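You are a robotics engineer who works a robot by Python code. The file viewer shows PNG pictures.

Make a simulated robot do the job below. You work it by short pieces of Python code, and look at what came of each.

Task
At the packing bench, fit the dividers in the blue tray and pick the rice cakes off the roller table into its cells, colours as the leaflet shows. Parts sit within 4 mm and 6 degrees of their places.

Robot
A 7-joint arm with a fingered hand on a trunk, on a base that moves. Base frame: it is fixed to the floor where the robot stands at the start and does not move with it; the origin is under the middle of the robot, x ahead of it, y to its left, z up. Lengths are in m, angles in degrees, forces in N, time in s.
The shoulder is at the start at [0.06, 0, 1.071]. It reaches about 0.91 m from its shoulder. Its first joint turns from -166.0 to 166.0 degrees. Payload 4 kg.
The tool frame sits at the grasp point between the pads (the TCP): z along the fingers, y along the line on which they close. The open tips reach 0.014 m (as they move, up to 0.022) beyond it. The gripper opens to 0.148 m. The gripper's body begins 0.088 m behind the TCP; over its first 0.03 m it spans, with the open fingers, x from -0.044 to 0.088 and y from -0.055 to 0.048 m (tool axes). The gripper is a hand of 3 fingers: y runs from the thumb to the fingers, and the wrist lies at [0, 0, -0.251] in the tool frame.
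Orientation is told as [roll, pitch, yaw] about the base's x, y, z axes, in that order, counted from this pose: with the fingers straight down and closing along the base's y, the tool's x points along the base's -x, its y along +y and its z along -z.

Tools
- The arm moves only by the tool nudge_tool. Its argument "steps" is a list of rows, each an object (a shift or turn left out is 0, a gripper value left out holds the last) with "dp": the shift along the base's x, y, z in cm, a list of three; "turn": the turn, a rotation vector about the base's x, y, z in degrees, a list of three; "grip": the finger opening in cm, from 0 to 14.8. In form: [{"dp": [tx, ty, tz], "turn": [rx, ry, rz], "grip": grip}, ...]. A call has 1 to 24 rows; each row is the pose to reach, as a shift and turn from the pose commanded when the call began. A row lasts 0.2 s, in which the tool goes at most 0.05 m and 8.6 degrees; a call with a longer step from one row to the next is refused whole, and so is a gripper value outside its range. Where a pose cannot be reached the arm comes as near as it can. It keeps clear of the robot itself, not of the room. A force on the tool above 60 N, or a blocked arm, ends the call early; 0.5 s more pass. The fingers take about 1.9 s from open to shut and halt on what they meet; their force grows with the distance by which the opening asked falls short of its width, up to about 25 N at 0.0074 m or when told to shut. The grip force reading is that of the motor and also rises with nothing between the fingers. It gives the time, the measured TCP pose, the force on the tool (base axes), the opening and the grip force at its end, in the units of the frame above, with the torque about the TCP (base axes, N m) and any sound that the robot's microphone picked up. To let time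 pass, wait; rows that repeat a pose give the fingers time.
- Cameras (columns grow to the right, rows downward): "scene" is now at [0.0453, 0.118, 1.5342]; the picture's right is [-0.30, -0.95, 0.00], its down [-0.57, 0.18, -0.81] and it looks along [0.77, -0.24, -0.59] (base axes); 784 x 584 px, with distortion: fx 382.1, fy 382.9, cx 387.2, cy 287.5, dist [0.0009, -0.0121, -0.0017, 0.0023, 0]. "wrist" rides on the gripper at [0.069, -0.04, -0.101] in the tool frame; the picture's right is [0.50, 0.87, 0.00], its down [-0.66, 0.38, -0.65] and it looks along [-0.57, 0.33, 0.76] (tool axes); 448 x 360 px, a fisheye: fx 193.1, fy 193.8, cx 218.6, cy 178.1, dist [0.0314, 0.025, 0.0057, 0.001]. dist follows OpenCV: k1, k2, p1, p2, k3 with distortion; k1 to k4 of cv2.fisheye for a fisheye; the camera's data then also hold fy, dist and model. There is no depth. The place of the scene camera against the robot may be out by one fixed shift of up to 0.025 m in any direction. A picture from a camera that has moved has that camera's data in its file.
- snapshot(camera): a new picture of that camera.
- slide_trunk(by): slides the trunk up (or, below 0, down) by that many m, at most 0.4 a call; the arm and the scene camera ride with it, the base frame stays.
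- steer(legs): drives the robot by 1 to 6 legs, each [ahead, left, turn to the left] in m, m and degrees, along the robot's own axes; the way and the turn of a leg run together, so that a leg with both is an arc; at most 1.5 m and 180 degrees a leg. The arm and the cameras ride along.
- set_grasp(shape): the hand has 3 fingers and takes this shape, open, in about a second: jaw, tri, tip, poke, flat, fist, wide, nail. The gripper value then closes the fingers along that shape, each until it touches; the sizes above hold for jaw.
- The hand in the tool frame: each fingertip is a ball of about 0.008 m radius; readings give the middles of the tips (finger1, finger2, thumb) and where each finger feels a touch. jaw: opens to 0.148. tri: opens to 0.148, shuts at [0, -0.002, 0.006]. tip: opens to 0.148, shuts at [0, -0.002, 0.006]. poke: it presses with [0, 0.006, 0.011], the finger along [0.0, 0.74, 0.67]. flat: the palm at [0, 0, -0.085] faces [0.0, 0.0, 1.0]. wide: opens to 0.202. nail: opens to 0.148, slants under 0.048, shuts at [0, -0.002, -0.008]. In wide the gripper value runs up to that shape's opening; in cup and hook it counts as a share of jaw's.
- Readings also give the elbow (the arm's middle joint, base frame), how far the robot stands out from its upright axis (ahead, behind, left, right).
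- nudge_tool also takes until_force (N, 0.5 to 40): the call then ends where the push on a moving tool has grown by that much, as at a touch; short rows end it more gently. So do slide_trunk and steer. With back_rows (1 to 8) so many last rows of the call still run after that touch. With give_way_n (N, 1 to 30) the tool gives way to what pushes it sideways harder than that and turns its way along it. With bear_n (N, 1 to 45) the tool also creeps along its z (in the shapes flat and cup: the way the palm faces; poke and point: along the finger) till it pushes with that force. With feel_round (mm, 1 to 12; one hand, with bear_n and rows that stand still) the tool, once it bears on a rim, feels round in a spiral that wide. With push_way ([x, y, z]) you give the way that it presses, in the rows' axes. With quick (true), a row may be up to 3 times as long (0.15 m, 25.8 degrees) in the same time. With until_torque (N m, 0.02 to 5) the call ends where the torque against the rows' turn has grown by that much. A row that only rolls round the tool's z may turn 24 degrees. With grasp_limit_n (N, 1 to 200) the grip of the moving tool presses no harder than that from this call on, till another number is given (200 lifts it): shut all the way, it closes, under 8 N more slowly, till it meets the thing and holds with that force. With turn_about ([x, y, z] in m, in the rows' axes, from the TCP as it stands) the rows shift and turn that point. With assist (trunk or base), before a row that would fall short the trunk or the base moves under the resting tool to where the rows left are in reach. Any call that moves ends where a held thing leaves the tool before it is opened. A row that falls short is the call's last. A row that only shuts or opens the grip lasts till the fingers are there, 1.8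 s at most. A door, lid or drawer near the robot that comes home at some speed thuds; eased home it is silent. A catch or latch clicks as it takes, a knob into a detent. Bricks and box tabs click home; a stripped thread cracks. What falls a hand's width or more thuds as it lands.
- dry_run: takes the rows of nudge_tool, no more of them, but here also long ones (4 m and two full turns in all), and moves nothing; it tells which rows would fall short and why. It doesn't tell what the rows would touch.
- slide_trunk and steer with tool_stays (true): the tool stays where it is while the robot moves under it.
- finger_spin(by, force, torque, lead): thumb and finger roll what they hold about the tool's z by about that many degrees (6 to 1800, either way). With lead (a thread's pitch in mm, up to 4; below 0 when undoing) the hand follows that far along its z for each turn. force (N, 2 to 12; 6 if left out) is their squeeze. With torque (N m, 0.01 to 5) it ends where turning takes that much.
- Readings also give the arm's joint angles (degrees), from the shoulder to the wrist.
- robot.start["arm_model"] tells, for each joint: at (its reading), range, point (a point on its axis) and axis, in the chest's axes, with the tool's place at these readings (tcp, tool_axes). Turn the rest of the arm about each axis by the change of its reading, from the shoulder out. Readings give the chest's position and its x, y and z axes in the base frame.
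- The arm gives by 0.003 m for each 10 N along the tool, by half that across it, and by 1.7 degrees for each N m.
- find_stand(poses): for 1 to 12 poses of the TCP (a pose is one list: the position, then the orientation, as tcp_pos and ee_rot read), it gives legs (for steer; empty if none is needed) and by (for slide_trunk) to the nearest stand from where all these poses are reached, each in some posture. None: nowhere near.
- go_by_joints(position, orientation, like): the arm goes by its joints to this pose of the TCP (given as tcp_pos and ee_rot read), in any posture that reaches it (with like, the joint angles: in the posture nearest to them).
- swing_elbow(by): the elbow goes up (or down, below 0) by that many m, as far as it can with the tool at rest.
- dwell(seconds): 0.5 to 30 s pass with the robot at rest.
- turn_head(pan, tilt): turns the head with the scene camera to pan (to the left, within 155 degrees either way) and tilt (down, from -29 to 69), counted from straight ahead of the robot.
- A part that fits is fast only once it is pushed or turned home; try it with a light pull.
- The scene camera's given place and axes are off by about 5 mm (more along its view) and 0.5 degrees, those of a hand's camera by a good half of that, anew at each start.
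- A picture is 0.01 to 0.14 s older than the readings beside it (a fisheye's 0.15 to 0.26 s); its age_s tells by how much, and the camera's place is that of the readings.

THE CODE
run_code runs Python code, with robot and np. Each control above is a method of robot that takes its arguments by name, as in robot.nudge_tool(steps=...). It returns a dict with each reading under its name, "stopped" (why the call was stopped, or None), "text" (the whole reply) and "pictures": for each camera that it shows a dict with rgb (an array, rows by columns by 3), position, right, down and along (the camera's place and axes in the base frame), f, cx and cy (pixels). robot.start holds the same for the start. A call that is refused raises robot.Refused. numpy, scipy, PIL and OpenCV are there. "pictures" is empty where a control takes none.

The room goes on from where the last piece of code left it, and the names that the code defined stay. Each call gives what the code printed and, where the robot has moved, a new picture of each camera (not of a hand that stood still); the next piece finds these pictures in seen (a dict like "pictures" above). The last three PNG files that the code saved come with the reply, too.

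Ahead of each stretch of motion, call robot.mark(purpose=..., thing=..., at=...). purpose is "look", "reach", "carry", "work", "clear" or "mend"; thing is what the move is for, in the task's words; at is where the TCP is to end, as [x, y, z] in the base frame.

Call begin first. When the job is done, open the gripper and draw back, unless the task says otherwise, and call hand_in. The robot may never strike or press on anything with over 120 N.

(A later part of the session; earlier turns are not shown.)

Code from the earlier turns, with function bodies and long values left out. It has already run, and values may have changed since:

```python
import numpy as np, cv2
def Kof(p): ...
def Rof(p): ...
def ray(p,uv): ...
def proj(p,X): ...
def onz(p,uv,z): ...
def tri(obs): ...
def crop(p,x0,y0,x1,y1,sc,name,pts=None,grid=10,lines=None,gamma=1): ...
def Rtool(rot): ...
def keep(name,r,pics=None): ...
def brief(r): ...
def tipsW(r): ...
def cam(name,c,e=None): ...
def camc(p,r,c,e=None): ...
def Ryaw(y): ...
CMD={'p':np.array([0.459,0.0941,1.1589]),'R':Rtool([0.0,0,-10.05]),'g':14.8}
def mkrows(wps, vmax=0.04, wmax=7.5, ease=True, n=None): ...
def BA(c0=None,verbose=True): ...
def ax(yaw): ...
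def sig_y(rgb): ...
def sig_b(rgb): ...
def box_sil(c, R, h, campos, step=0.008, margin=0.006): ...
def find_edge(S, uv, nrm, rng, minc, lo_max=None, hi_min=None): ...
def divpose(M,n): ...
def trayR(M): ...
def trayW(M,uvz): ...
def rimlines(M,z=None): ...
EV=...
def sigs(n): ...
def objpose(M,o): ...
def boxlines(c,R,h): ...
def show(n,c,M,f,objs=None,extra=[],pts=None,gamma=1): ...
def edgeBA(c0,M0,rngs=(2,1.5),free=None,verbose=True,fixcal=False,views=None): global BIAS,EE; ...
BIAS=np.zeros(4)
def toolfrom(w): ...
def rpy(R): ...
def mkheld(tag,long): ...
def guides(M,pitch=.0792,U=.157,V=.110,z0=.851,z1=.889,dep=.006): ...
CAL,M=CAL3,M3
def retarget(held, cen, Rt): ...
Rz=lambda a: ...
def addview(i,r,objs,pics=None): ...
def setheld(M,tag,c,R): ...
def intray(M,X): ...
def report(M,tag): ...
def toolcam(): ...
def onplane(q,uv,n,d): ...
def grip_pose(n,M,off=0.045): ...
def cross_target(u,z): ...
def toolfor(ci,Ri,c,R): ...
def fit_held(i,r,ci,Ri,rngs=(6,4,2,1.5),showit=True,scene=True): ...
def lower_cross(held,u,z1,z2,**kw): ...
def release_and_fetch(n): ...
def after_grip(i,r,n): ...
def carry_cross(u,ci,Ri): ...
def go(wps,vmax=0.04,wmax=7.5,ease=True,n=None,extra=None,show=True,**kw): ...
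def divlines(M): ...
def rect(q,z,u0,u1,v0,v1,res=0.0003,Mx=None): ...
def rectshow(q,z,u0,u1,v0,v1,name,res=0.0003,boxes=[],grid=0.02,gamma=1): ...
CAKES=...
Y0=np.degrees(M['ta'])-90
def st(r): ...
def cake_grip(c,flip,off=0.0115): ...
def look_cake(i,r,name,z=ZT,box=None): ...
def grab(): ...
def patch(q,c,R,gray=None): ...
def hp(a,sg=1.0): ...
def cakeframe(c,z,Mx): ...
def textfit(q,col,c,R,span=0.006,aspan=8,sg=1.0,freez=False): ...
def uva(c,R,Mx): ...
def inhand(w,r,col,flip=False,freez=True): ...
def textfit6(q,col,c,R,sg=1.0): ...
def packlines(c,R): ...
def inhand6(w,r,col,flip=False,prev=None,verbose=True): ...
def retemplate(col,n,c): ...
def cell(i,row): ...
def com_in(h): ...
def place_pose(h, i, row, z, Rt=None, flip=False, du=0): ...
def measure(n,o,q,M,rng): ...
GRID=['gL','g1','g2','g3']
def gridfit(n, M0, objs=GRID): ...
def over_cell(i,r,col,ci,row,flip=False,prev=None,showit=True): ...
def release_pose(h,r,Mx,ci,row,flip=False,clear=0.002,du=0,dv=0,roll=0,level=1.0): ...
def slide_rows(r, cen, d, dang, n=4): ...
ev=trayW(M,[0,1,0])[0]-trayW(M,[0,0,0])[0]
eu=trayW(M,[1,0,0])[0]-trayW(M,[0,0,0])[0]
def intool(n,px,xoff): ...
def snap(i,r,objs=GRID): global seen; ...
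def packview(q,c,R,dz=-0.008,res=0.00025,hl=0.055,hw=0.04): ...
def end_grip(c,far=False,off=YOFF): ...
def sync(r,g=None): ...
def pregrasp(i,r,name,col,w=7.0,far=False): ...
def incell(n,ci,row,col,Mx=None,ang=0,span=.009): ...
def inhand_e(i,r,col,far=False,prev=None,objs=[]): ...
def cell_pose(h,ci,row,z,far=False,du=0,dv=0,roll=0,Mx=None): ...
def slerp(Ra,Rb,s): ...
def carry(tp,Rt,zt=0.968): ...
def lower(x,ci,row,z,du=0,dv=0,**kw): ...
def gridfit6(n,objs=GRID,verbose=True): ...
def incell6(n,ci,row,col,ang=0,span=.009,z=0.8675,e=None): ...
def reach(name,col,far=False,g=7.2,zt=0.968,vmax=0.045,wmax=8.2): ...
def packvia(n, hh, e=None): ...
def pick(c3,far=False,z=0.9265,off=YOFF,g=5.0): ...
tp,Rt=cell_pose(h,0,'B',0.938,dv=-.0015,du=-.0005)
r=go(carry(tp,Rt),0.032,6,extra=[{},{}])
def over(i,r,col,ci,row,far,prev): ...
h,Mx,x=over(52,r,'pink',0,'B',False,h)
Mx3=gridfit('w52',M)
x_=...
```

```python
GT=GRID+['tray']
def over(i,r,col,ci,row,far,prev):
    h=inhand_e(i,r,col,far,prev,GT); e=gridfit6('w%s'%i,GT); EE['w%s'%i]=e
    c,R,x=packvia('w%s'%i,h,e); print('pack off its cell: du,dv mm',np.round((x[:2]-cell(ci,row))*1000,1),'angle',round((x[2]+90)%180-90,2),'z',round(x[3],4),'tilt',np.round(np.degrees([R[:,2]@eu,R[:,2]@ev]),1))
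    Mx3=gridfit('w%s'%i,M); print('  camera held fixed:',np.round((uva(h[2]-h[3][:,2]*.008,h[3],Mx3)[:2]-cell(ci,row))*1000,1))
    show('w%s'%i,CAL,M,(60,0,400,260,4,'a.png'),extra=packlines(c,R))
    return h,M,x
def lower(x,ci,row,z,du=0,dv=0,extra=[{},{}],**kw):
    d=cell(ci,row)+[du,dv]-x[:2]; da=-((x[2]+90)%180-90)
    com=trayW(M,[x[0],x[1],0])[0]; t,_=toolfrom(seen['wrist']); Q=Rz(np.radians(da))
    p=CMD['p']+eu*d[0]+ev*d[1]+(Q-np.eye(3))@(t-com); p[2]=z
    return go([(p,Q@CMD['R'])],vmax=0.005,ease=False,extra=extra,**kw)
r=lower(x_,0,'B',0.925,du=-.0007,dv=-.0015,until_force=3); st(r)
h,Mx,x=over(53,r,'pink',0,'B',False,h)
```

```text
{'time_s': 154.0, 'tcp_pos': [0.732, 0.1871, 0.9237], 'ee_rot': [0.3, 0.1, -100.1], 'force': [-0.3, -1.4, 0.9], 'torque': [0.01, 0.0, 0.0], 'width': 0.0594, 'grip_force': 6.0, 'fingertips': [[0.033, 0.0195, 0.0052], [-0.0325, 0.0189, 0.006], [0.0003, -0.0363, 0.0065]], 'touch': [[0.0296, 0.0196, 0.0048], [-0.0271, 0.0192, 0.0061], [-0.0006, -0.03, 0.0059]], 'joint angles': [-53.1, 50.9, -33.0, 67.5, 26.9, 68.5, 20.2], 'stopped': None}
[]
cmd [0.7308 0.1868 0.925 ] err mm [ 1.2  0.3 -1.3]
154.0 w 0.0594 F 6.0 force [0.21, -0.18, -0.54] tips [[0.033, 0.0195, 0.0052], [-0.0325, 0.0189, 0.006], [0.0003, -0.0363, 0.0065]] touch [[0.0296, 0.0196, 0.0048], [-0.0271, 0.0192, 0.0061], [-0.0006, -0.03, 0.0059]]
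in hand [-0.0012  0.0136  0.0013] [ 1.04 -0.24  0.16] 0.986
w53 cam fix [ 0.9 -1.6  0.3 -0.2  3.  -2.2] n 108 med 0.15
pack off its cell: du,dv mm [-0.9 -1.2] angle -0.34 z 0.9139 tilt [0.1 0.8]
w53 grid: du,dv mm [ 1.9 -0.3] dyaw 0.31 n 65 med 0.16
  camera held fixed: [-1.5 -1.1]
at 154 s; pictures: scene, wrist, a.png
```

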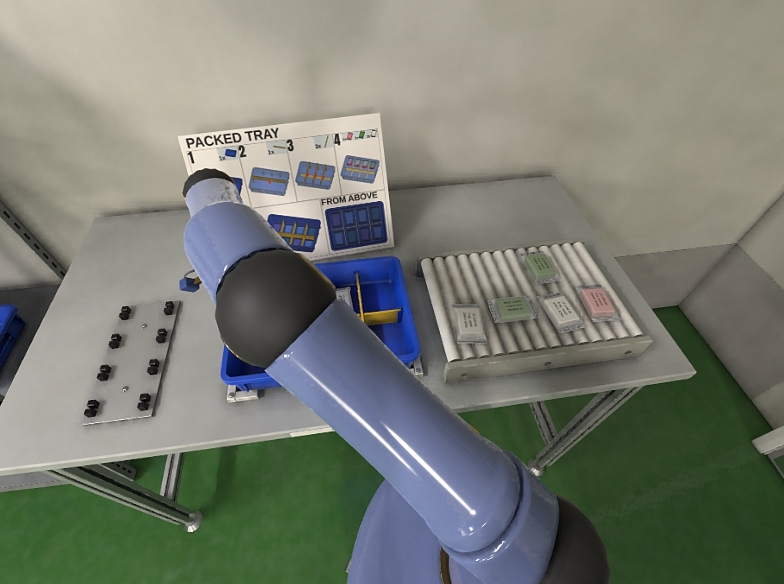

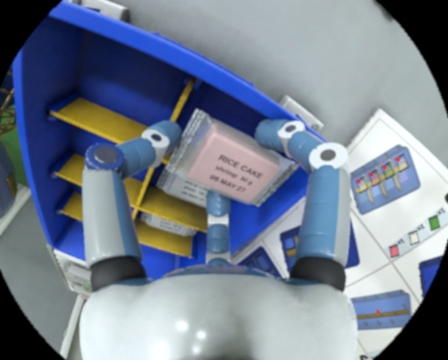

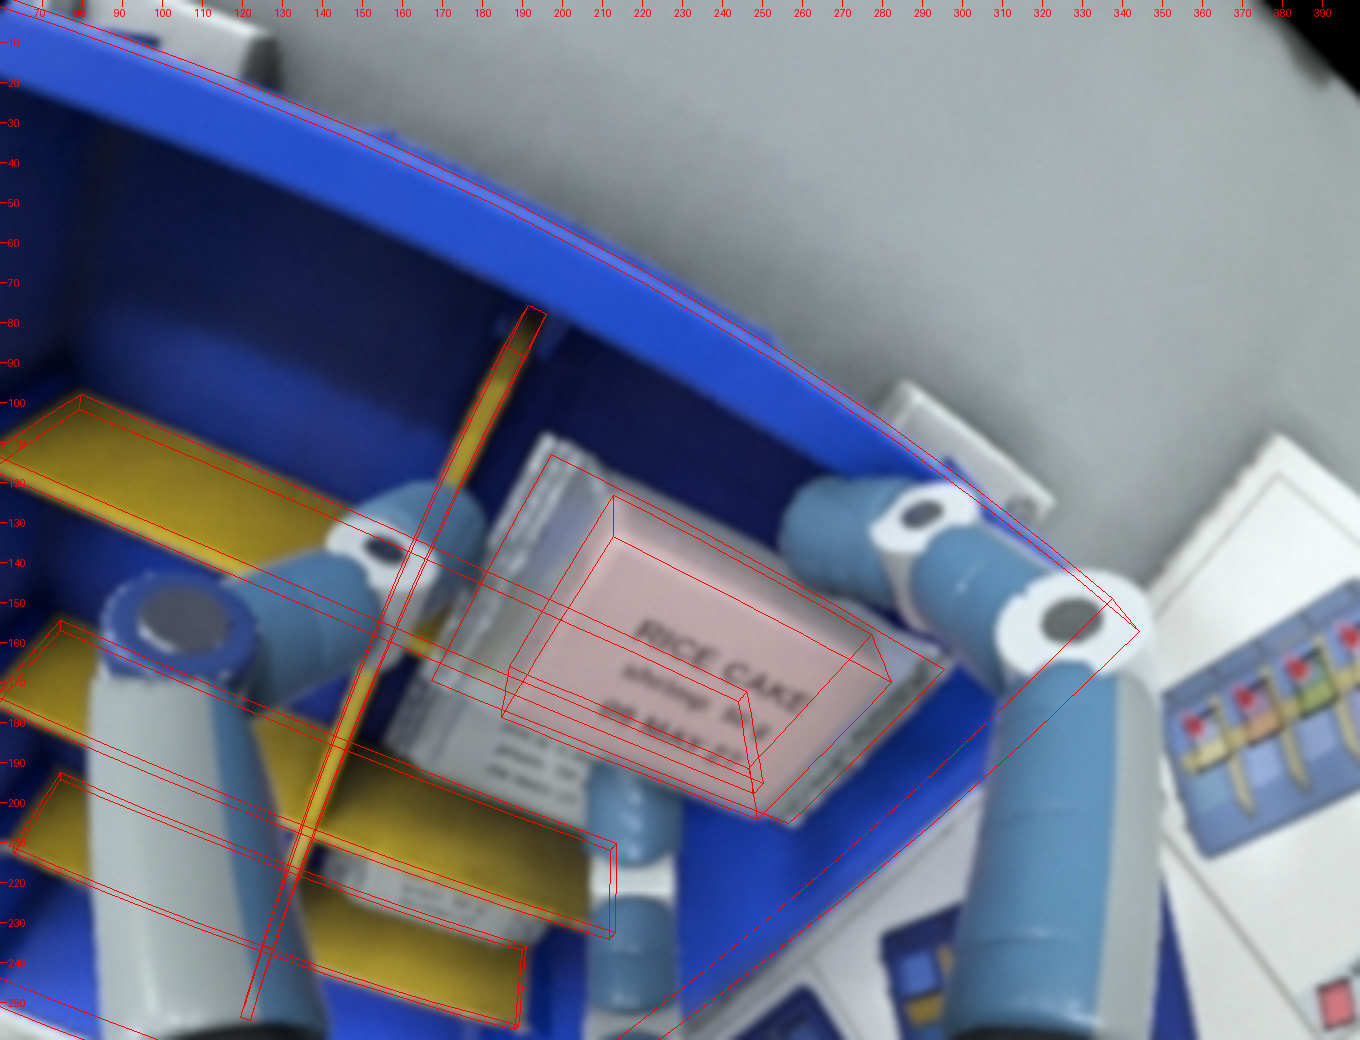

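```python
p=CMD['p']+[0,0,.006]+eu*.0003
r=go([(p,CMD['R'])],vmax=0.004,ease=False,extra=[{}]); st(r)
robot.mark(purpose='clear',thing='pink rice cake',at=[float(v) for v in CMD['p']])
def release(i,ci,row,col,g=7.0):
    r=robot.nudge_tool(steps=[{'grip':g},{'grip':g}]); CMD['g']=g; st(r); print([l for l in r['text'].split('\n') if 'sound' in l.lower() or 'heard' in l or 'stopped' in l])
    n='w%s'%i; snap(i,r,GT); e=gridfit6(n,GT); c,R,x=incell6(n,ci,row,col,e=e)
    _,_,x_=packvia(n,h,e); print('at release',np.round((x_[:2]-cell(ci,row))*1000,1),x_[2:])
    show(n,CAL,M,(60,0,400,260,4,'a.png'),extra=packlines(c,R)); return r,x
r,x=release(54,0,'B','pink',6.9)
```

```text
{'time_s': 154.6, 'tcp_pos': [0.7311, 0.188, 0.9293], 'ee_rot': [0.3, 0.1, -100.1], 'force': [0.4, 0.1, -1.8], 'torque': [-0.01, 0.02, -0.02], 'width': 0.0594, 'grip_force': 6.0, 'fingertips': [[0.033, 0.0195, 0.0052], [-0.0325, 0.0189, 0.006], [0.0003, -0.0363, 0.0065]], 'touch': [[0.0271, 0.019, 0.0048], [-0.0271, 0.0189, 0.0064], [0.0001, -0.0301, 0.0061]], 'joint angles': [-53.1, 50.6, -33.0, 67.0, 26.7, 69.3, 20.4], 'stopped': None}
[]
cmd [0.7309 0.1871 0.931 ] err mm [ 0.2  0.9 -1.7]
154.6 w 0.0594 F 6.0 force [0.4, 0.1, -1.8] tips [[0.033, 0.0195, 0.0052], [-0.0325, 0.0189, 0.006], [0.0003, -0.0363, 0.0065]] touch [[0.0271, 0.019, 0.0048], [-0.0271, 0.0189, 0.0064], [0.0001, -0.0301, 0.0061]]
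156.2 w 0.0684 F 0.0 force [-0.25, -0.46, 0.07] tips [[0.0358, 0.0209, 0.0049], [-0.0358, 0.0204, 0.0058], [0.0001, -0.0428, 0.0059]] touch [[0.0426, 0.0199, 0.0102], None, None]
[]
w54 cam fix [ 1.4 -2.3  0.1 -1.7  3.7 -4.3] n 139 med 0.22
w54 B 1 pink du,dv mm [0.8 0.5] angle -1.3 score 0.969 | free z 0.8656 [0.  1.1]
at release [-0.6 -1.2] [-0.3545  0.9197]
at 156 s; pictures: scene, wrist, a.png
```

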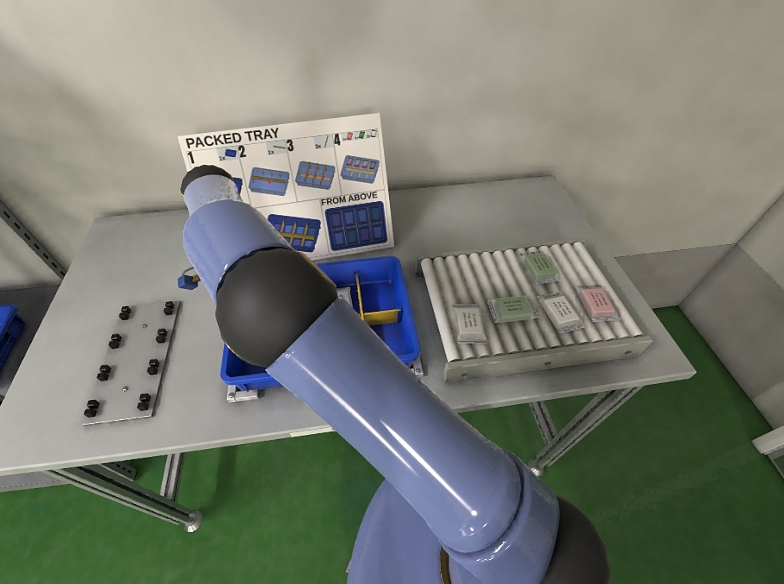

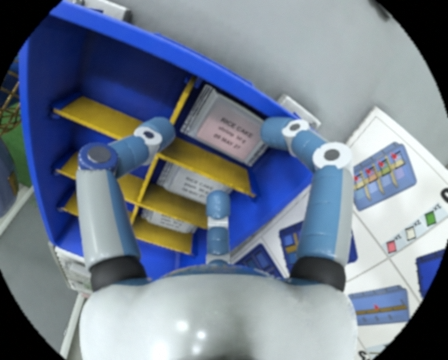

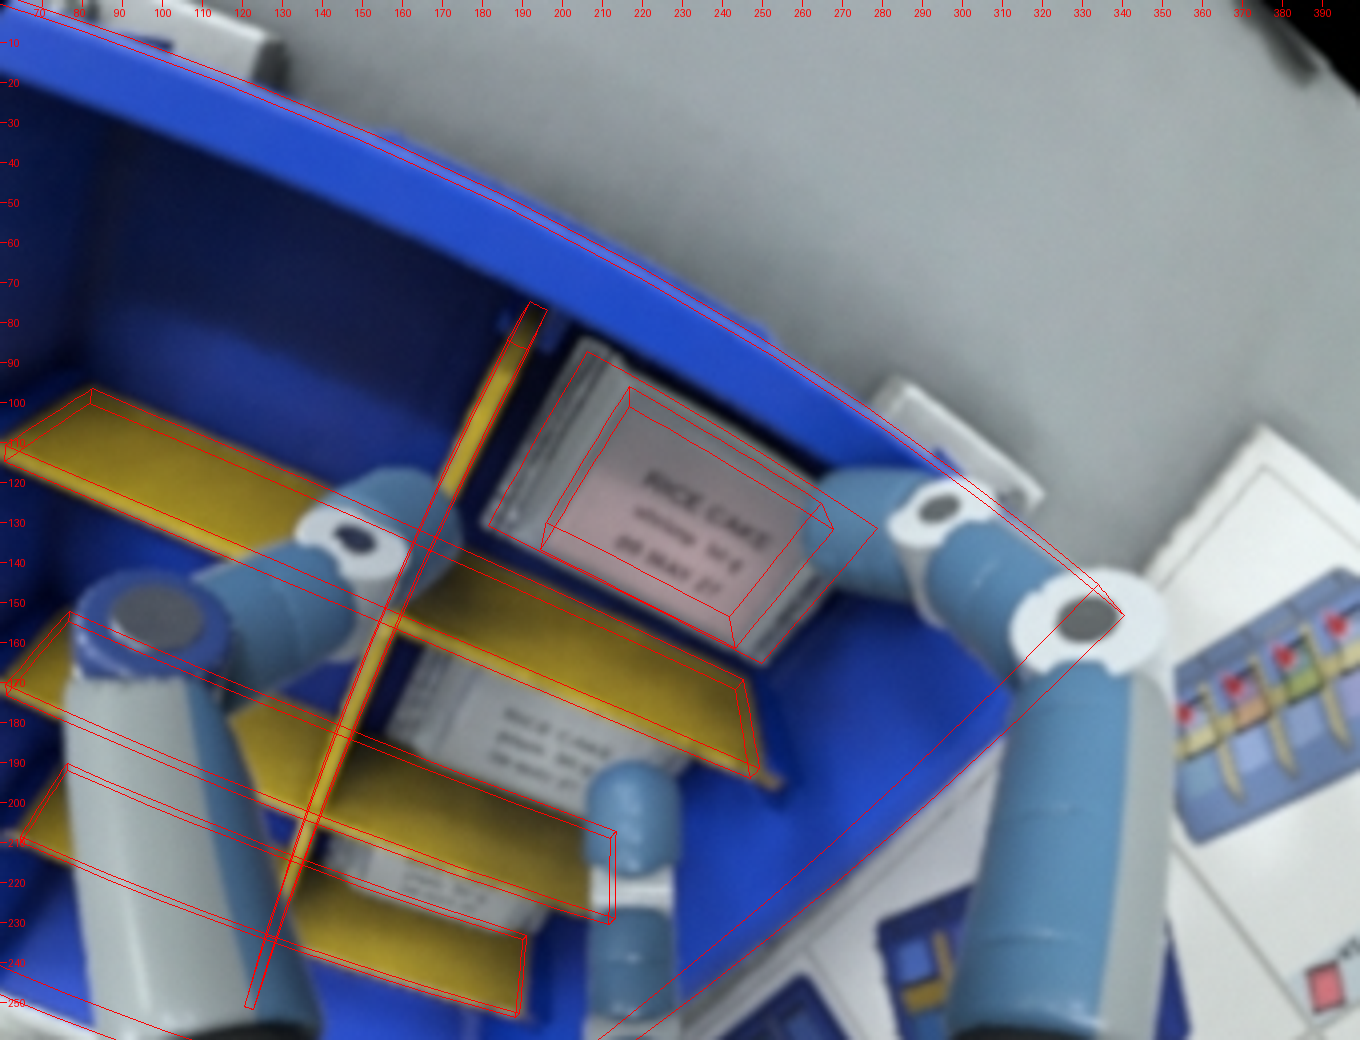

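```python
def reach(name,col,far=False,g=7.2,zt=0.968,vmax=0.045,wmax=8.2,yaw=None):
    tg,y1=end_grip(CAKES[name],far); yaw=y1 if yaw is None else yaw
    p=CMD['p'].copy(); R0=CMD['R'].copy(); R1=Ryaw(yaw)
    y0=rpy(R0)[2]; d=tg-p; L=np.linalg.norm(d[:2]); a=0.03/L
    f=lambda s,z:[p[0]+s*d[0],p[1]+s*d[1],z]
    tilt=R0@Ryaw(y0).T
    Rs=lambda s:slerp(tilt,np.eye(3),min(1,s*2))@Ryaw(y0+s*(yaw-y0))
    wps=[(f(0,0.947),R0,CMD['g']),(f(a,zt),Rs(a)),(f(.5,zt),Rs(.5),g),(f(1-a,zt),Rs(1-a*.7),g),(f(1,0.952),R1,g)]
    robot.mark(purpose='reach',thing=col+' rice cake',at=[float(tg[0]),float(tg[1]),0.925])
    return go(wps,vmax,wmax,extra=[{},{}])
r=reach('greenB','green',g=7.3)
c3,tg,yaw=pregrasp(55,r,'greenB','green',7.3)
EV['p55']=GT; e=gridfit6('p55',GT)
for ci,col in((0,'pink'),(1,'white'),(2,'white')): _=incell6('p55',ci,'B',col,e=e)
```

```text
{'time_s': 159.7, 'tcp_pos': [0.6273, -0.3874, 0.952], 'ee_rot': [0.2, 0.2, -98.3], 'force': [0.9, 0.2, 0.4], 'torque': [0.03, -0.02, -0.01], 'width': 0.0727, 'grip_force': 0.1, 'fingertips': [[0.0382, 0.0222, 0.0059], [-0.0377, 0.0218, 0.0061], [-0.0001, -0.0438, 0.0048]], 'joint angles': [4.3, 41.9, -37.0, 80.9, 26.4, 66.0, -47.2], 'stopped': None}
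[]
cmd [ 0.6271 -0.3875  0.952 ] err mm [0.2 0.1 0. ]
cake [-0.4623  0.0482  2.804   0.9228] score 0.978 in tool [0.0001 0.0098 0.0282]
p55 cam fix [ 0.   1.  -0.4 -0.6 -1.2 -0.7] n 217 med 0.1
p55 B 1 pink du,dv mm [2.4 1.6] angle -1.7 score 0.916 | free z 0.8554 [ 5.9 11.2]
p55 B 2 white du,dv mm [1.8 3. ] angle 0.3 score 0.932 | free z 0.8644 [2.3 5.4]
p55 B 3 white du,dv mm [ 2.1 -0.4] angle 3.4 score 0.923 | free z 0.8625 [2.3 3.5]
at 160 s; pictures: scene, wrist, a.png
```

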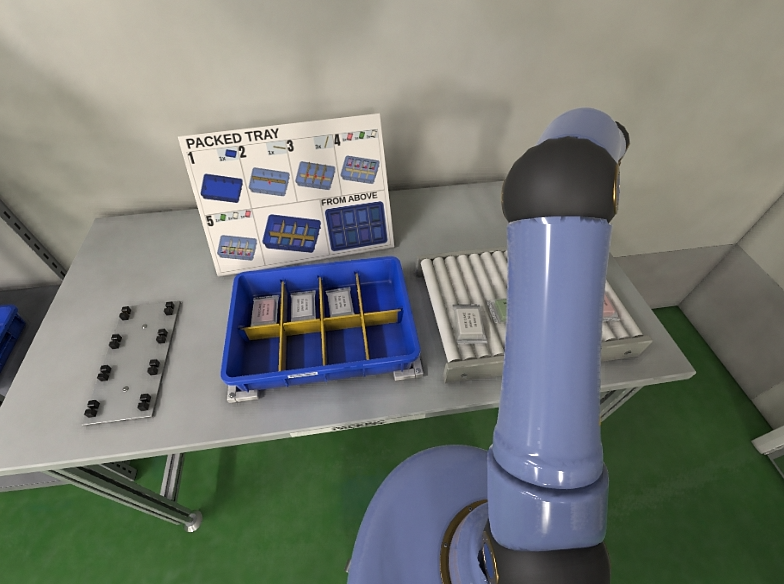

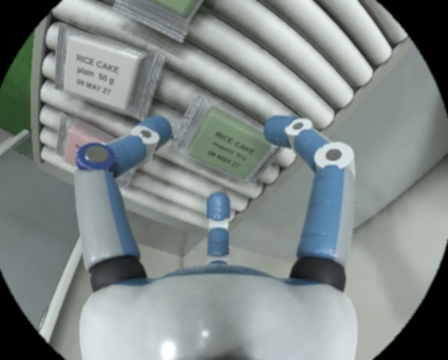

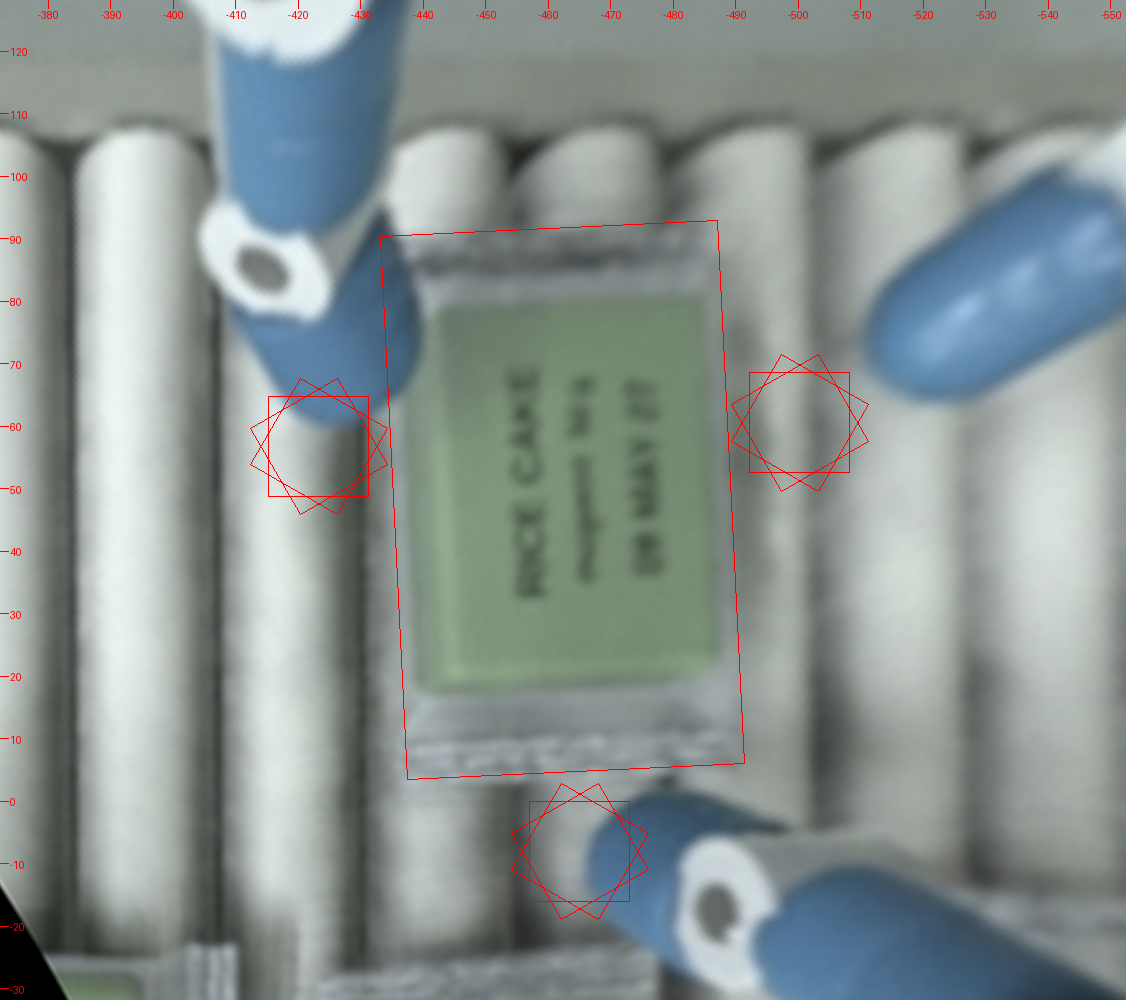

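```python
ZP=0.8695
r=pick(c3)
h=inhand_e(56,r,'green')
```

```text
{'time_s': 161.4, 'tcp_pos': [0.6263, -0.3852, 0.9254], 'ee_rot': [0.3, 0.2, -97.8], 'force': [0.0, -0.3, 0.0], 'torque': [0.02, 0.03, 0.0], 'width': 0.0727, 'grip_force': 0.2, 'fingertips': [[0.0382, 0.0222, 0.0059], [-0.0377, 0.0218, 0.0061], [-0.0001, -0.0438, 0.0048]], 'joint angles': [4.7, 43.3, -35.8, 83.0, 27.2, 62.3, -48.3], 'stopped': None}
[]
cmd [ 0.6254 -0.3867  0.9265] err mm [ 0.9  1.5 -1.1]
161.4 w 0.0727 F 0.2 force [0.0, -0.3, 0.0] tips [[0.0382, 0.0222, 0.0059], [-0.0377, 0.0218, 0.0061], [-0.0001, -0.0438, 0.0048]] touch None
162.2 w 0.0603 F 5.9 force [0.17, -0.2, 0.18] tips [[0.033, 0.0178, 0.0061], [-0.0323, 0.0179, 0.0052], [-0.0006, -0.0381, 0.0063]] touch [[0.0269, 0.0186, 0.006], [-0.0263, 0.0182, 0.0052], [0.0, -0.032, 0.0067]]
in hand [-0.0004  0.0115  0.0001] [-0.17  0.22 -0.74] 0.976
at 162 s; pictures: scene, wrist
```

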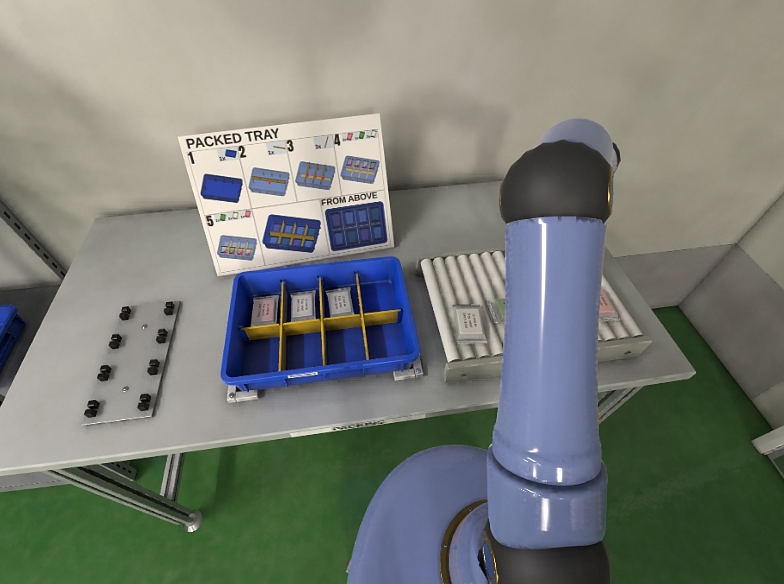

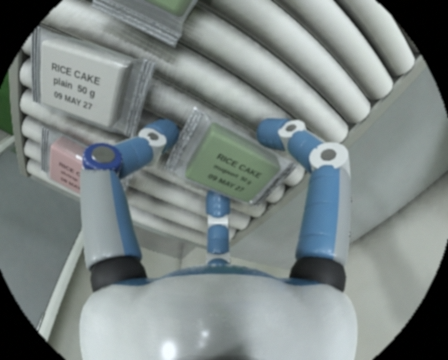

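```python
tp,Rt=cell_pose(h,3,'B',0.94,dv=-.004,du=-.0003)
robot.mark(purpose='carry',thing='green rice cake',at=[float(tp[0]),float(tp[1]),0.931])
r=go(carry(tp,Rt),0.032,6,extra=[{},{}]); st(r)
h,Mx,x=over(57,r,'green',3,'B',False,h)
```

```text
{'time_s': 165.5, 'tcp_pos': [0.6911, -0.0492, 0.9396], 'ee_rot': [0.3, 0.2, -101.0], 'force': [0.5, -0.1, -0.6], 'torque': [0.03, 0.01, 0.01], 'width': 0.0589, 'grip_force': 6.5, 'fingertips': [[0.0328, 0.0188, 0.0057], [-0.0334, 0.019, 0.005], [-0.0006, -0.0363, 0.0063]], 'touch': [[0.0266, 0.0191, 0.0058], [-0.0271, 0.0187, 0.0047], [0.0001, -0.0307, 0.006]], 'joint angles': [-38.0, 34.6, -36.5, 95.4, 23.8, 57.6, -5.9], 'stopped': None}
[]
cmd [ 0.6901 -0.0489  0.94  ] err mm [ 1.  -0.3 -0.4]
165.5 w 0.0589 F 6.5 force [-0.41, 0.57, -0.87] tips [[0.0328, 0.0188, 0.0057], [-0.0334, 0.019, 0.005], [-0.0006, -0.0363, 0.0063]] touch [[0.0266, 0.0191, 0.0058], [-0.0271, 0.0187, 0.0047], [0.0001, -0.0307, 0.006]]
in hand [-0.0006  0.0128  0.    ] [-0.41  0.03 -0.61] 0.974
w57 cam fix [ 1.7  0.1 -0.2  8.4  8.2 -2.2] n 89 med 0.1
pack off its cell: du,dv mm [-0.6 -0.3] angle -0.56 z 0.9302 tilt [ 0.4 -0.7]
w57 grid: du,dv mm [ 1.1 -2. ] dyaw 0.45 n 64 med 0.13
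  camera held fixed: [-1.1 -0.3]
at 166 s; pictures: scene, wrist, a.png
```

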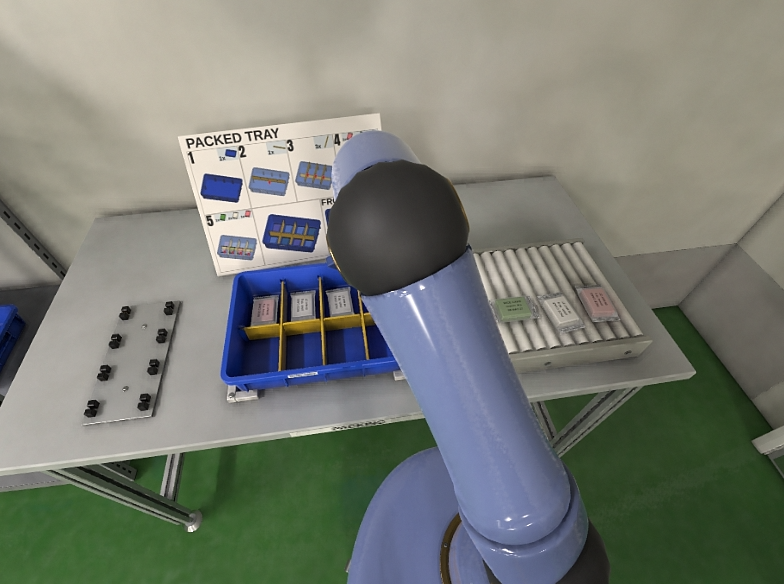

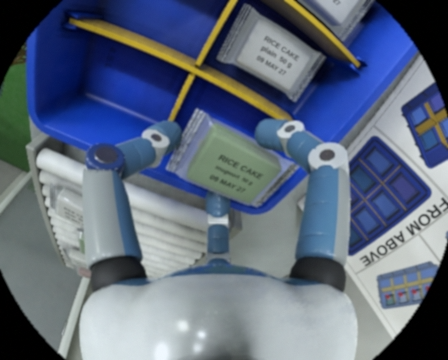

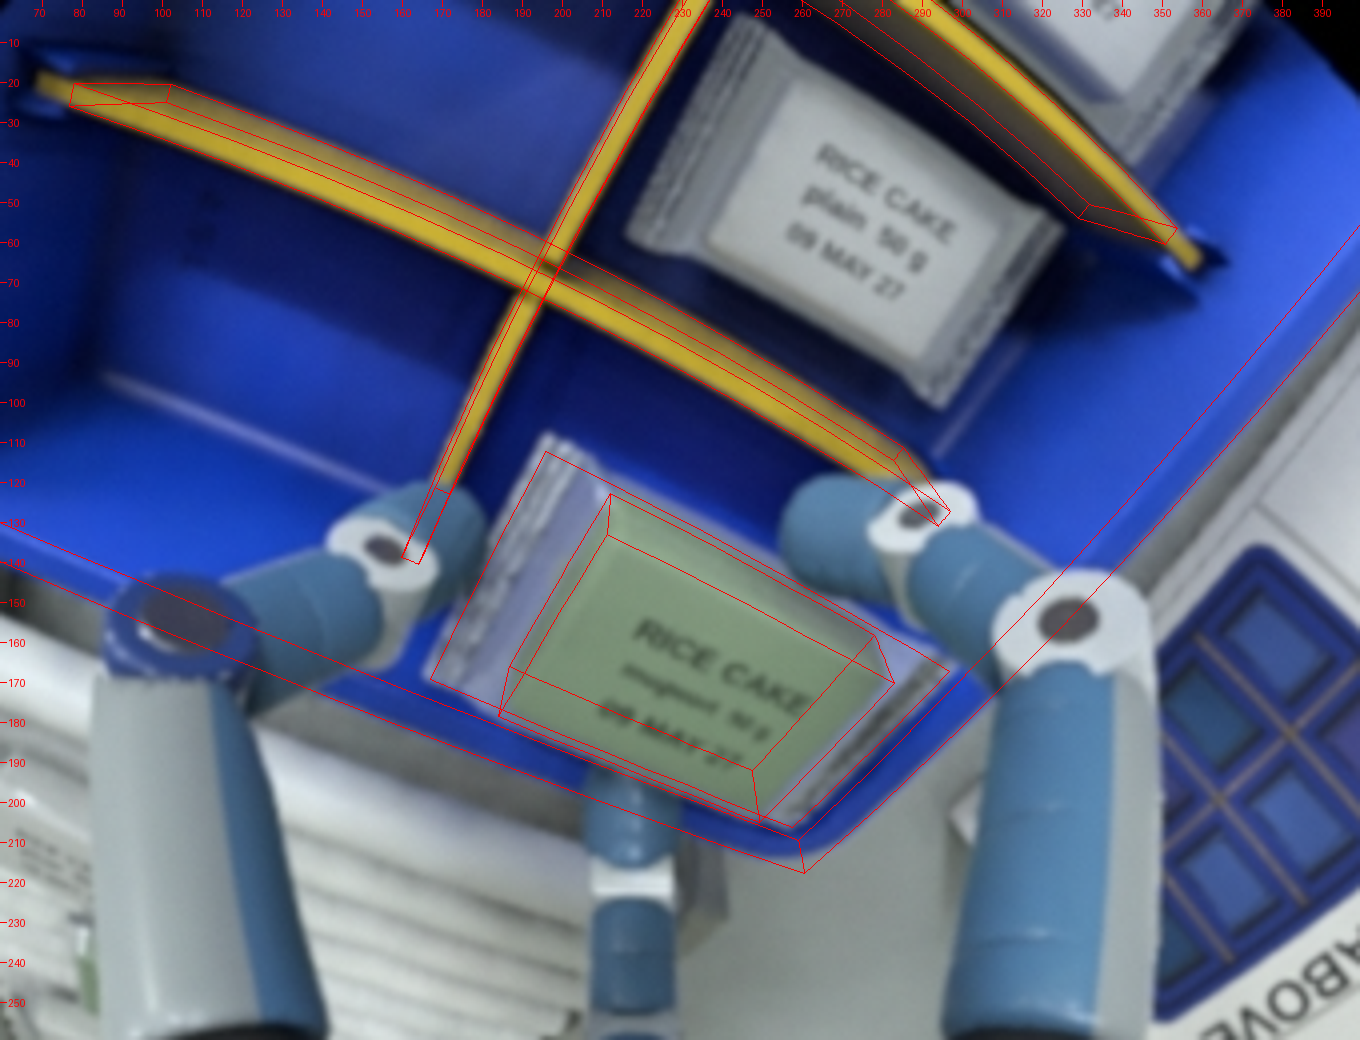

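```python
_=incell6('w57',2,'B','white',z=ZP,e=EE['w57'])
r=lower(x,3,'B',0.9315,du=-.0003,dv=-.0015,until_force=3); st(r)
h,Mx,x=over(58,r,'green',3,'B',False,h)
d=(x[:2]-cell(3,'B')-[-.0005,-.0013])*1000
if np.linalg.norm(d)<1.8 and not r['stopped']:
    robot.mark(purpose='clear',thing='green rice cake',at=[float(v) for v in CMD['p']])
    r,x=release(59,3,'B','green',6.9); _=incell6('w59',3,'B','green',z=ZP,e=EE['w59'])
```

```text
w57 B 3 white du,dv mm [ 1.8 -2.1] angle 3.4 score 0.978 | free z 0.8655 [ 2.1 -0.9]
{'time_s': 166.5, 'tcp_pos': [0.6892, -0.0478, 0.9308], 'ee_rot': [0.3, 0.3, -100.6], 'force': [-0.3, 0.7, -1.7], 'torque': [-0.06, -0.01, 0.03], 'width': 0.0589, 'grip_force': 5.7, 'fingertips': [[0.0328, 0.0188, 0.0057], [-0.0334, 0.019, 0.005], [-0.0006, -0.0363, 0.0063]], 'touch': [[0.0271, 0.0192, 0.006], [-0.0264, 0.0189, 0.0052], [0.0001, -0.0306, 0.0057]], 'joint angles': [-37.8, 35.0, -36.0, 96.2, 24.1, 56.4, -6.6], 'stopped': None}
[]
cmd [ 0.6889 -0.0486  0.9315] err mm [ 0.3  0.8 -0.7]
166.5 w 0.0589 F 5.7 force [0.17, 0.01, -0.84] tips [[0.0328, 0.0188, 0.0057], [-0.0334, 0.019, 0.005], [-0.0006, -0.0363, 0.0063]] touch [[0.0271, 0.0192, 0.006], [-0.0264, 0.0189, 0.0052], [0.0001, -0.0306, 0.0057]]
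in hand [-0.0006  0.0128  0.    ] [-0.39  0.06 -0.58] 0.974
w58 cam fix [ 2.5  0.4 -0.6  6.9  7.2 -2.2] n 95 med 0.1
pack off its cell: du,dv mm [-0.2 -2. ] angle -0.12 z 0.9218 tilt [ 0.2 -0.8]
w58 grid: du,dv mm [ 0.3 -2.8] dyaw 0.49 n 64 med 0.15
  camera held fixed: [-0.6 -2.1]
167.7 w 0.0692 F 0.1 force [0.0, 0.04, -0.15] tips [[0.0363, 0.0212, 0.0057], [-0.0365, 0.0212, 0.0067], [-0.0004, -0.042, 0.006]] touch None
[]
w59 cam fix [ 2.3  0.3 -0.5  6.4  6.2 -2.5] n 79 med 0.13
w59 B 4 green du,dv mm [-0.5 -0.1] angle 0.0 score 0.983 | free z 0.8673 [-0.6 -0. ]
at release [-0.  -1.8] [-0.074   0.9218]
w59 B 4 green du,dv mm [ 0.4 -0.8] angle -0.1 score 0.979 | free z 0.8673 [-0.6 -0. ]
at 168 s; pictures: scene, wrist, a.png
```

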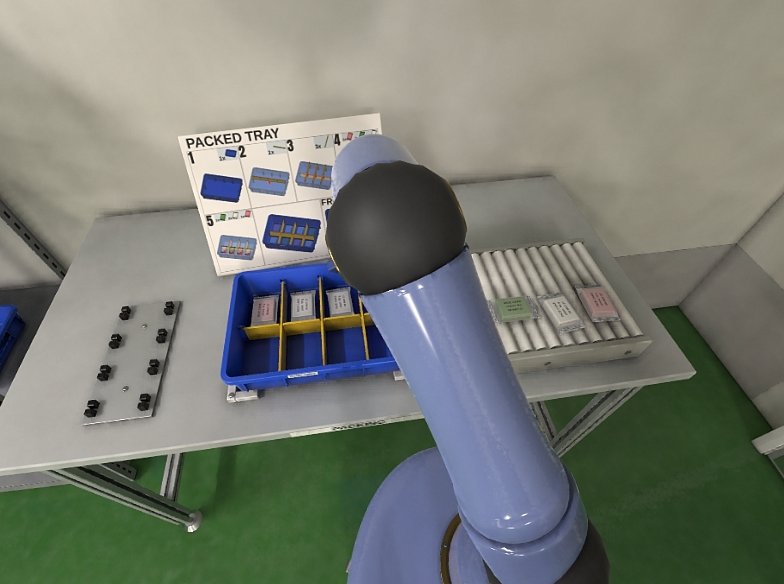

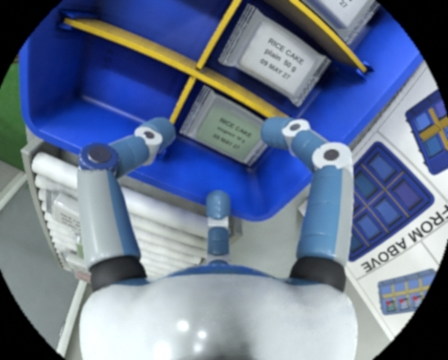

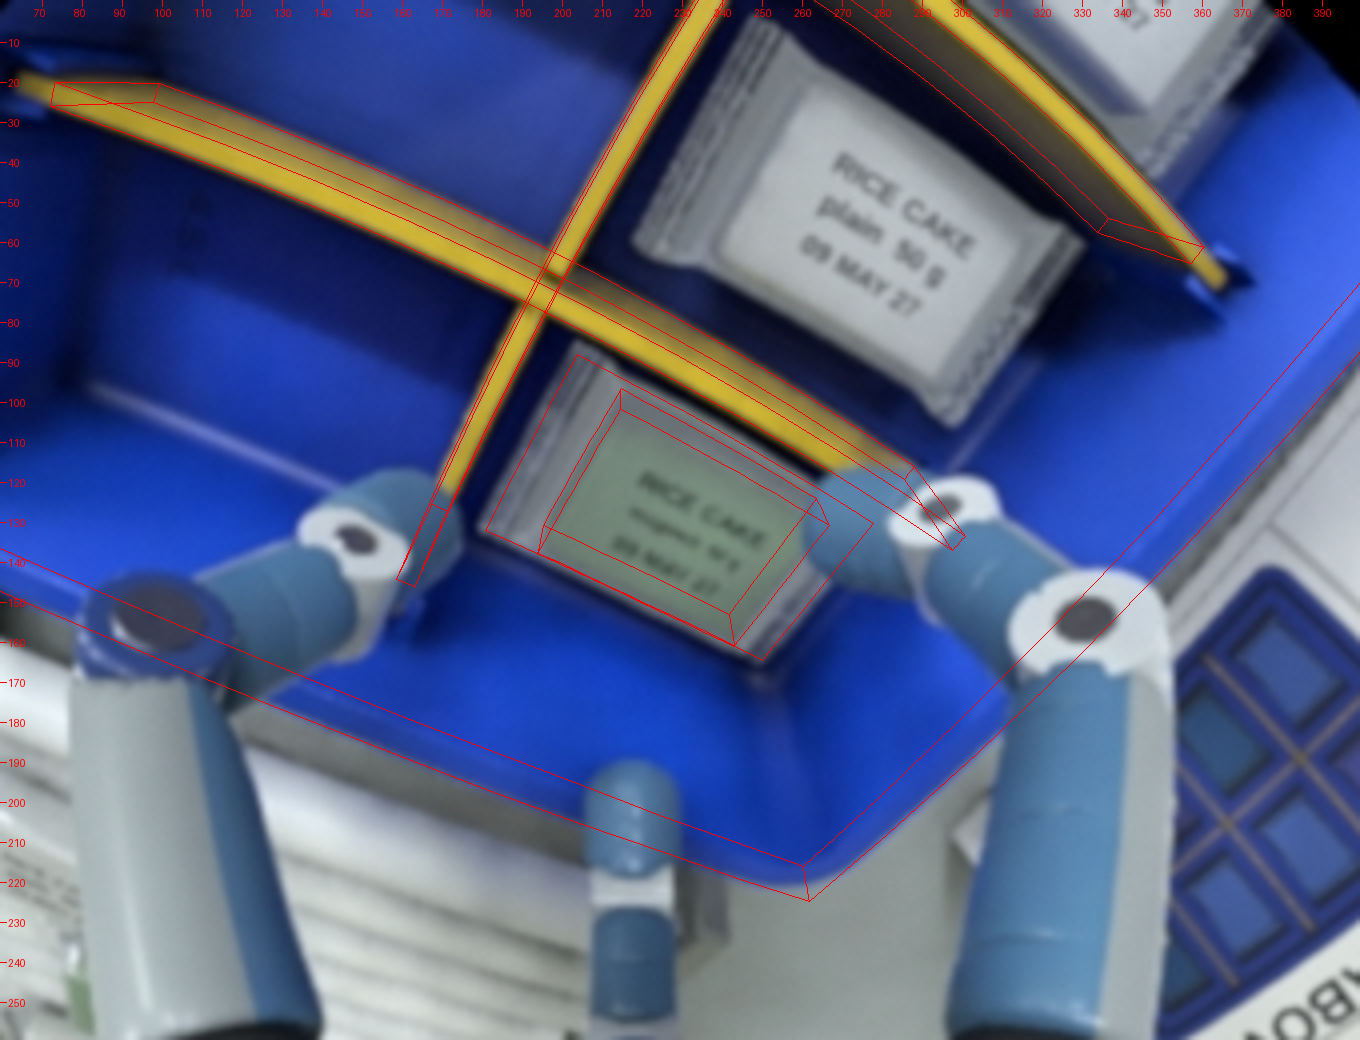

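```python
print([j['range'] for j in robot.start['arm_model']['joints']] if 'joints' in robot.start['arm_model'] else robot.start['arm_model'])
def longrows(seq):
    rows=[]
    for p,yaw in seq:
        rows.append({'dp':[round(float(x),2) for x in (np.array(p)-CMD['p'])*100],'turn':[0,0,round(float(yaw-rpy(CMD['R'])[2]),1)]})
    return rows
def cellp(ci,row,z): return trayW(M,list(cell(ci,row)+[0,.012])+[z])[0]
def cakep(n,z): tg,yaw=end_grip(CAKES[n],True); return np.r_[tg[:2],z],yaw
for sgn,add in((1,0),(-1,-360)):
    for n,ci in(('whiteF1',0),('whiteF3',3),('greenF',1),('pinkF',2)):
        p,yaw=cakep(n,0.925); yaw+=add; y0=rpy(CMD['R'])[2]
        if n=='greenF' and add: pass
        seq=[(np.r_[(p[:2]+CMD['p'][:2])/2,0.97],(y0+yaw)/2),(p,yaw),(cellp(ci,'F',0.92),Y0+90+add)]
        try: print(add,n,round(yaw),robot.dry_run(steps=longrows(seq))['text'].split('\n')[:-1])
        except robot.Refused as e_: print(add,n,e_)
```

```text
{'at': [-21.71, -19.18, -48.02, 107.19, -14.17, 86.03, -113.67], 'range': [[-164.0, 164.0], [-84.0, 118.0], [-147.0, 147.0], [2.0, 147.0], [-164.0, 164.0], [-115.0, 115.0], [-172.0, 172.0]], 'point': [[0.06, 0.0, -0.1617], [0.06, 0.0, 0.0002], [0.0292, -0.0123, 0.0956], [-0.0112, -0.0576, 0.3261], [0.082, -0.1082, 0.3543], [0.2829, -0.1964, 0.339], [0.2829, -0.1964, 0.269]], 'axis': [[0.0, 0.0, -1.0], [-0.3699, 0.9291, 0.0], [-0.3052, -0.1215, 0.9445], [0.405, 0.8811, 0.2442], [0.9136, -0.4007, -0.0693], [0.4016, 0.9158, 0.0001], [0.0, 0.0001, -1.0]], 'slides': [False, False, False, False, False, False, False], 'tcp': [0.2829, -0.1963, 0.0883], 'tool_axes': [[-1.0, 0.0001, 0.0], [0.0001, 1.0, 0.0001], [0.0, 0.0001, -1.0]]}
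0 whiteF1 72 ['every row is in reach']
0 whiteF3 86 ['every row is in reach']
0 greenF -10 ['every row is in reach']
0 pinkF 77 ['every row is in reach']
-360 whiteF1 -288 ['would fall short: row 3 (row 3: joint 7 at its end (1 is at the shoulder); short by 0.012 m and 0.0 degrees; another posture of the arm reaches the last pose; with assist the robot looks for a place from which the rows are in reach)']
-360 whiteF3 -274 ['every row is in reach']
-360 greenF -370 ['would fall short: row 2, 3 (row 2: joint 6, 7 at its end (1 is at the shoulder); short by 0.019 m and 17.0 degrees; another posture of the arm reaches the last pose; with assist the robot looks for a place from which the rows are in reach)']
-360 pinkF -283 ['every row is in reach']
at 168 s; pictures: scene, wrist
```

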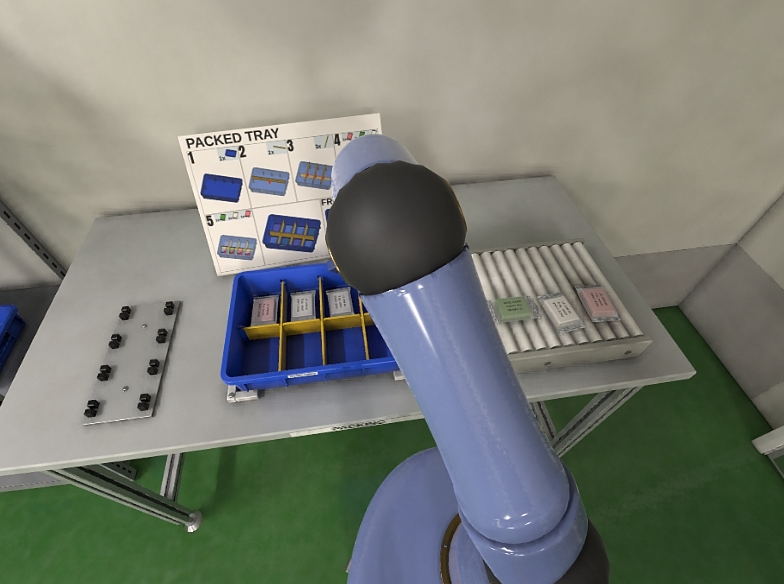

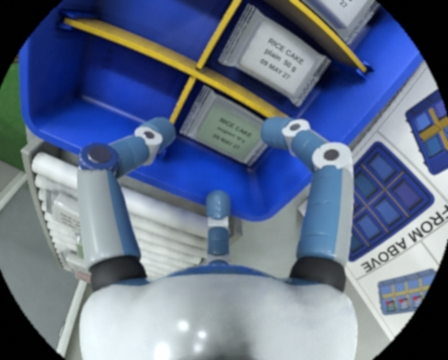

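```python
def reach(name,col,far=False,g=7.2,zt=0.968,vmax=0.045,wmax=8.2,yaw=None,dry=False,**kw):
    tg,y1=end_grip(CAKES[name],far); yaw=y1 if yaw is None else yaw
    p=CMD['p'].copy(); R0=CMD['R'].copy(); R1=Ryaw(yaw)
    y0=rpy(R0)[2]; d=tg-p; L=np.linalg.norm(d[:2]); a=min(0.03/L,0.12)
    f=lambda s,z:[p[0]+s*d[0],p[1]+s*d[1],z]
    tilt=R0@Ryaw(y0).T
    Rs=lambda s:slerp(tilt,np.eye(3),min(1,s*2))@Ryaw(y0+s*(yaw-y0))
    wps=[(f(0,0.947),R0,CMD['g']),(f(a,zt),Rs(a)),(f(.5,zt),Rs(.5),g),(f(1-a,zt),Rs(1-a*.7),g),(f(1,0.952),R1,g)]
    if dry:
        rows,*_=mkrows(wps,vmax,wmax); print(len(rows),robot.dry_run(steps=rows)['text']); return
    robot.mark(purpose='reach',thing=col+' rice cake',at=[float(tg[0]),float(tg[1]),0.925])
    return go(wps,vmax,wmax,extra=[{},{}],**kw)
reach('whiteF1','white',True,7.1,wmax=9.5,dry=True)
r=reach('whiteF1','white',True,7.1,wmax=9.5,quick=True)
c3,tg,yaw=pregrasp(60,r,'whiteF1','white',7.1,True)
```

```text
20 every row is in reach
fingertips at the last pose, as now bent (base frame): [[0.536, -0.216, 0.945], [0.558, -0.146, 0.945], [0.607, -0.2, 0.945]]
{'time_s': 172.4, 'tcp_pos': [0.5665, -0.1861, 0.9505], 'ee_rot': [0.4, 0.2, 72.0], 'force': [0.3, 0.0, -0.1], 'torque': [0.01, 0.03, 0.01], 'width': 0.0705, 'grip_force': 0.1, 'fingertips': [[0.0363, 0.0212, 0.0057], [-0.0372, 0.0214, 0.0056], [0.0002, -0.043, 0.0057]], 'joint angles': [31.8, 16.2, 26.3, 117.0, -9.6, 49.2, -172.5], 'stopped': None}
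[]
cmd [ 0.5666 -0.1878  0.952 ] err mm [-0.1  1.7 -1.5]
cake [-0.2743 -0.0692 -7.7125  0.9228] score 0.948 in tool [-0.001   0.0133  0.0277]
at 172 s; pictures: scene, wrist, a.png
```

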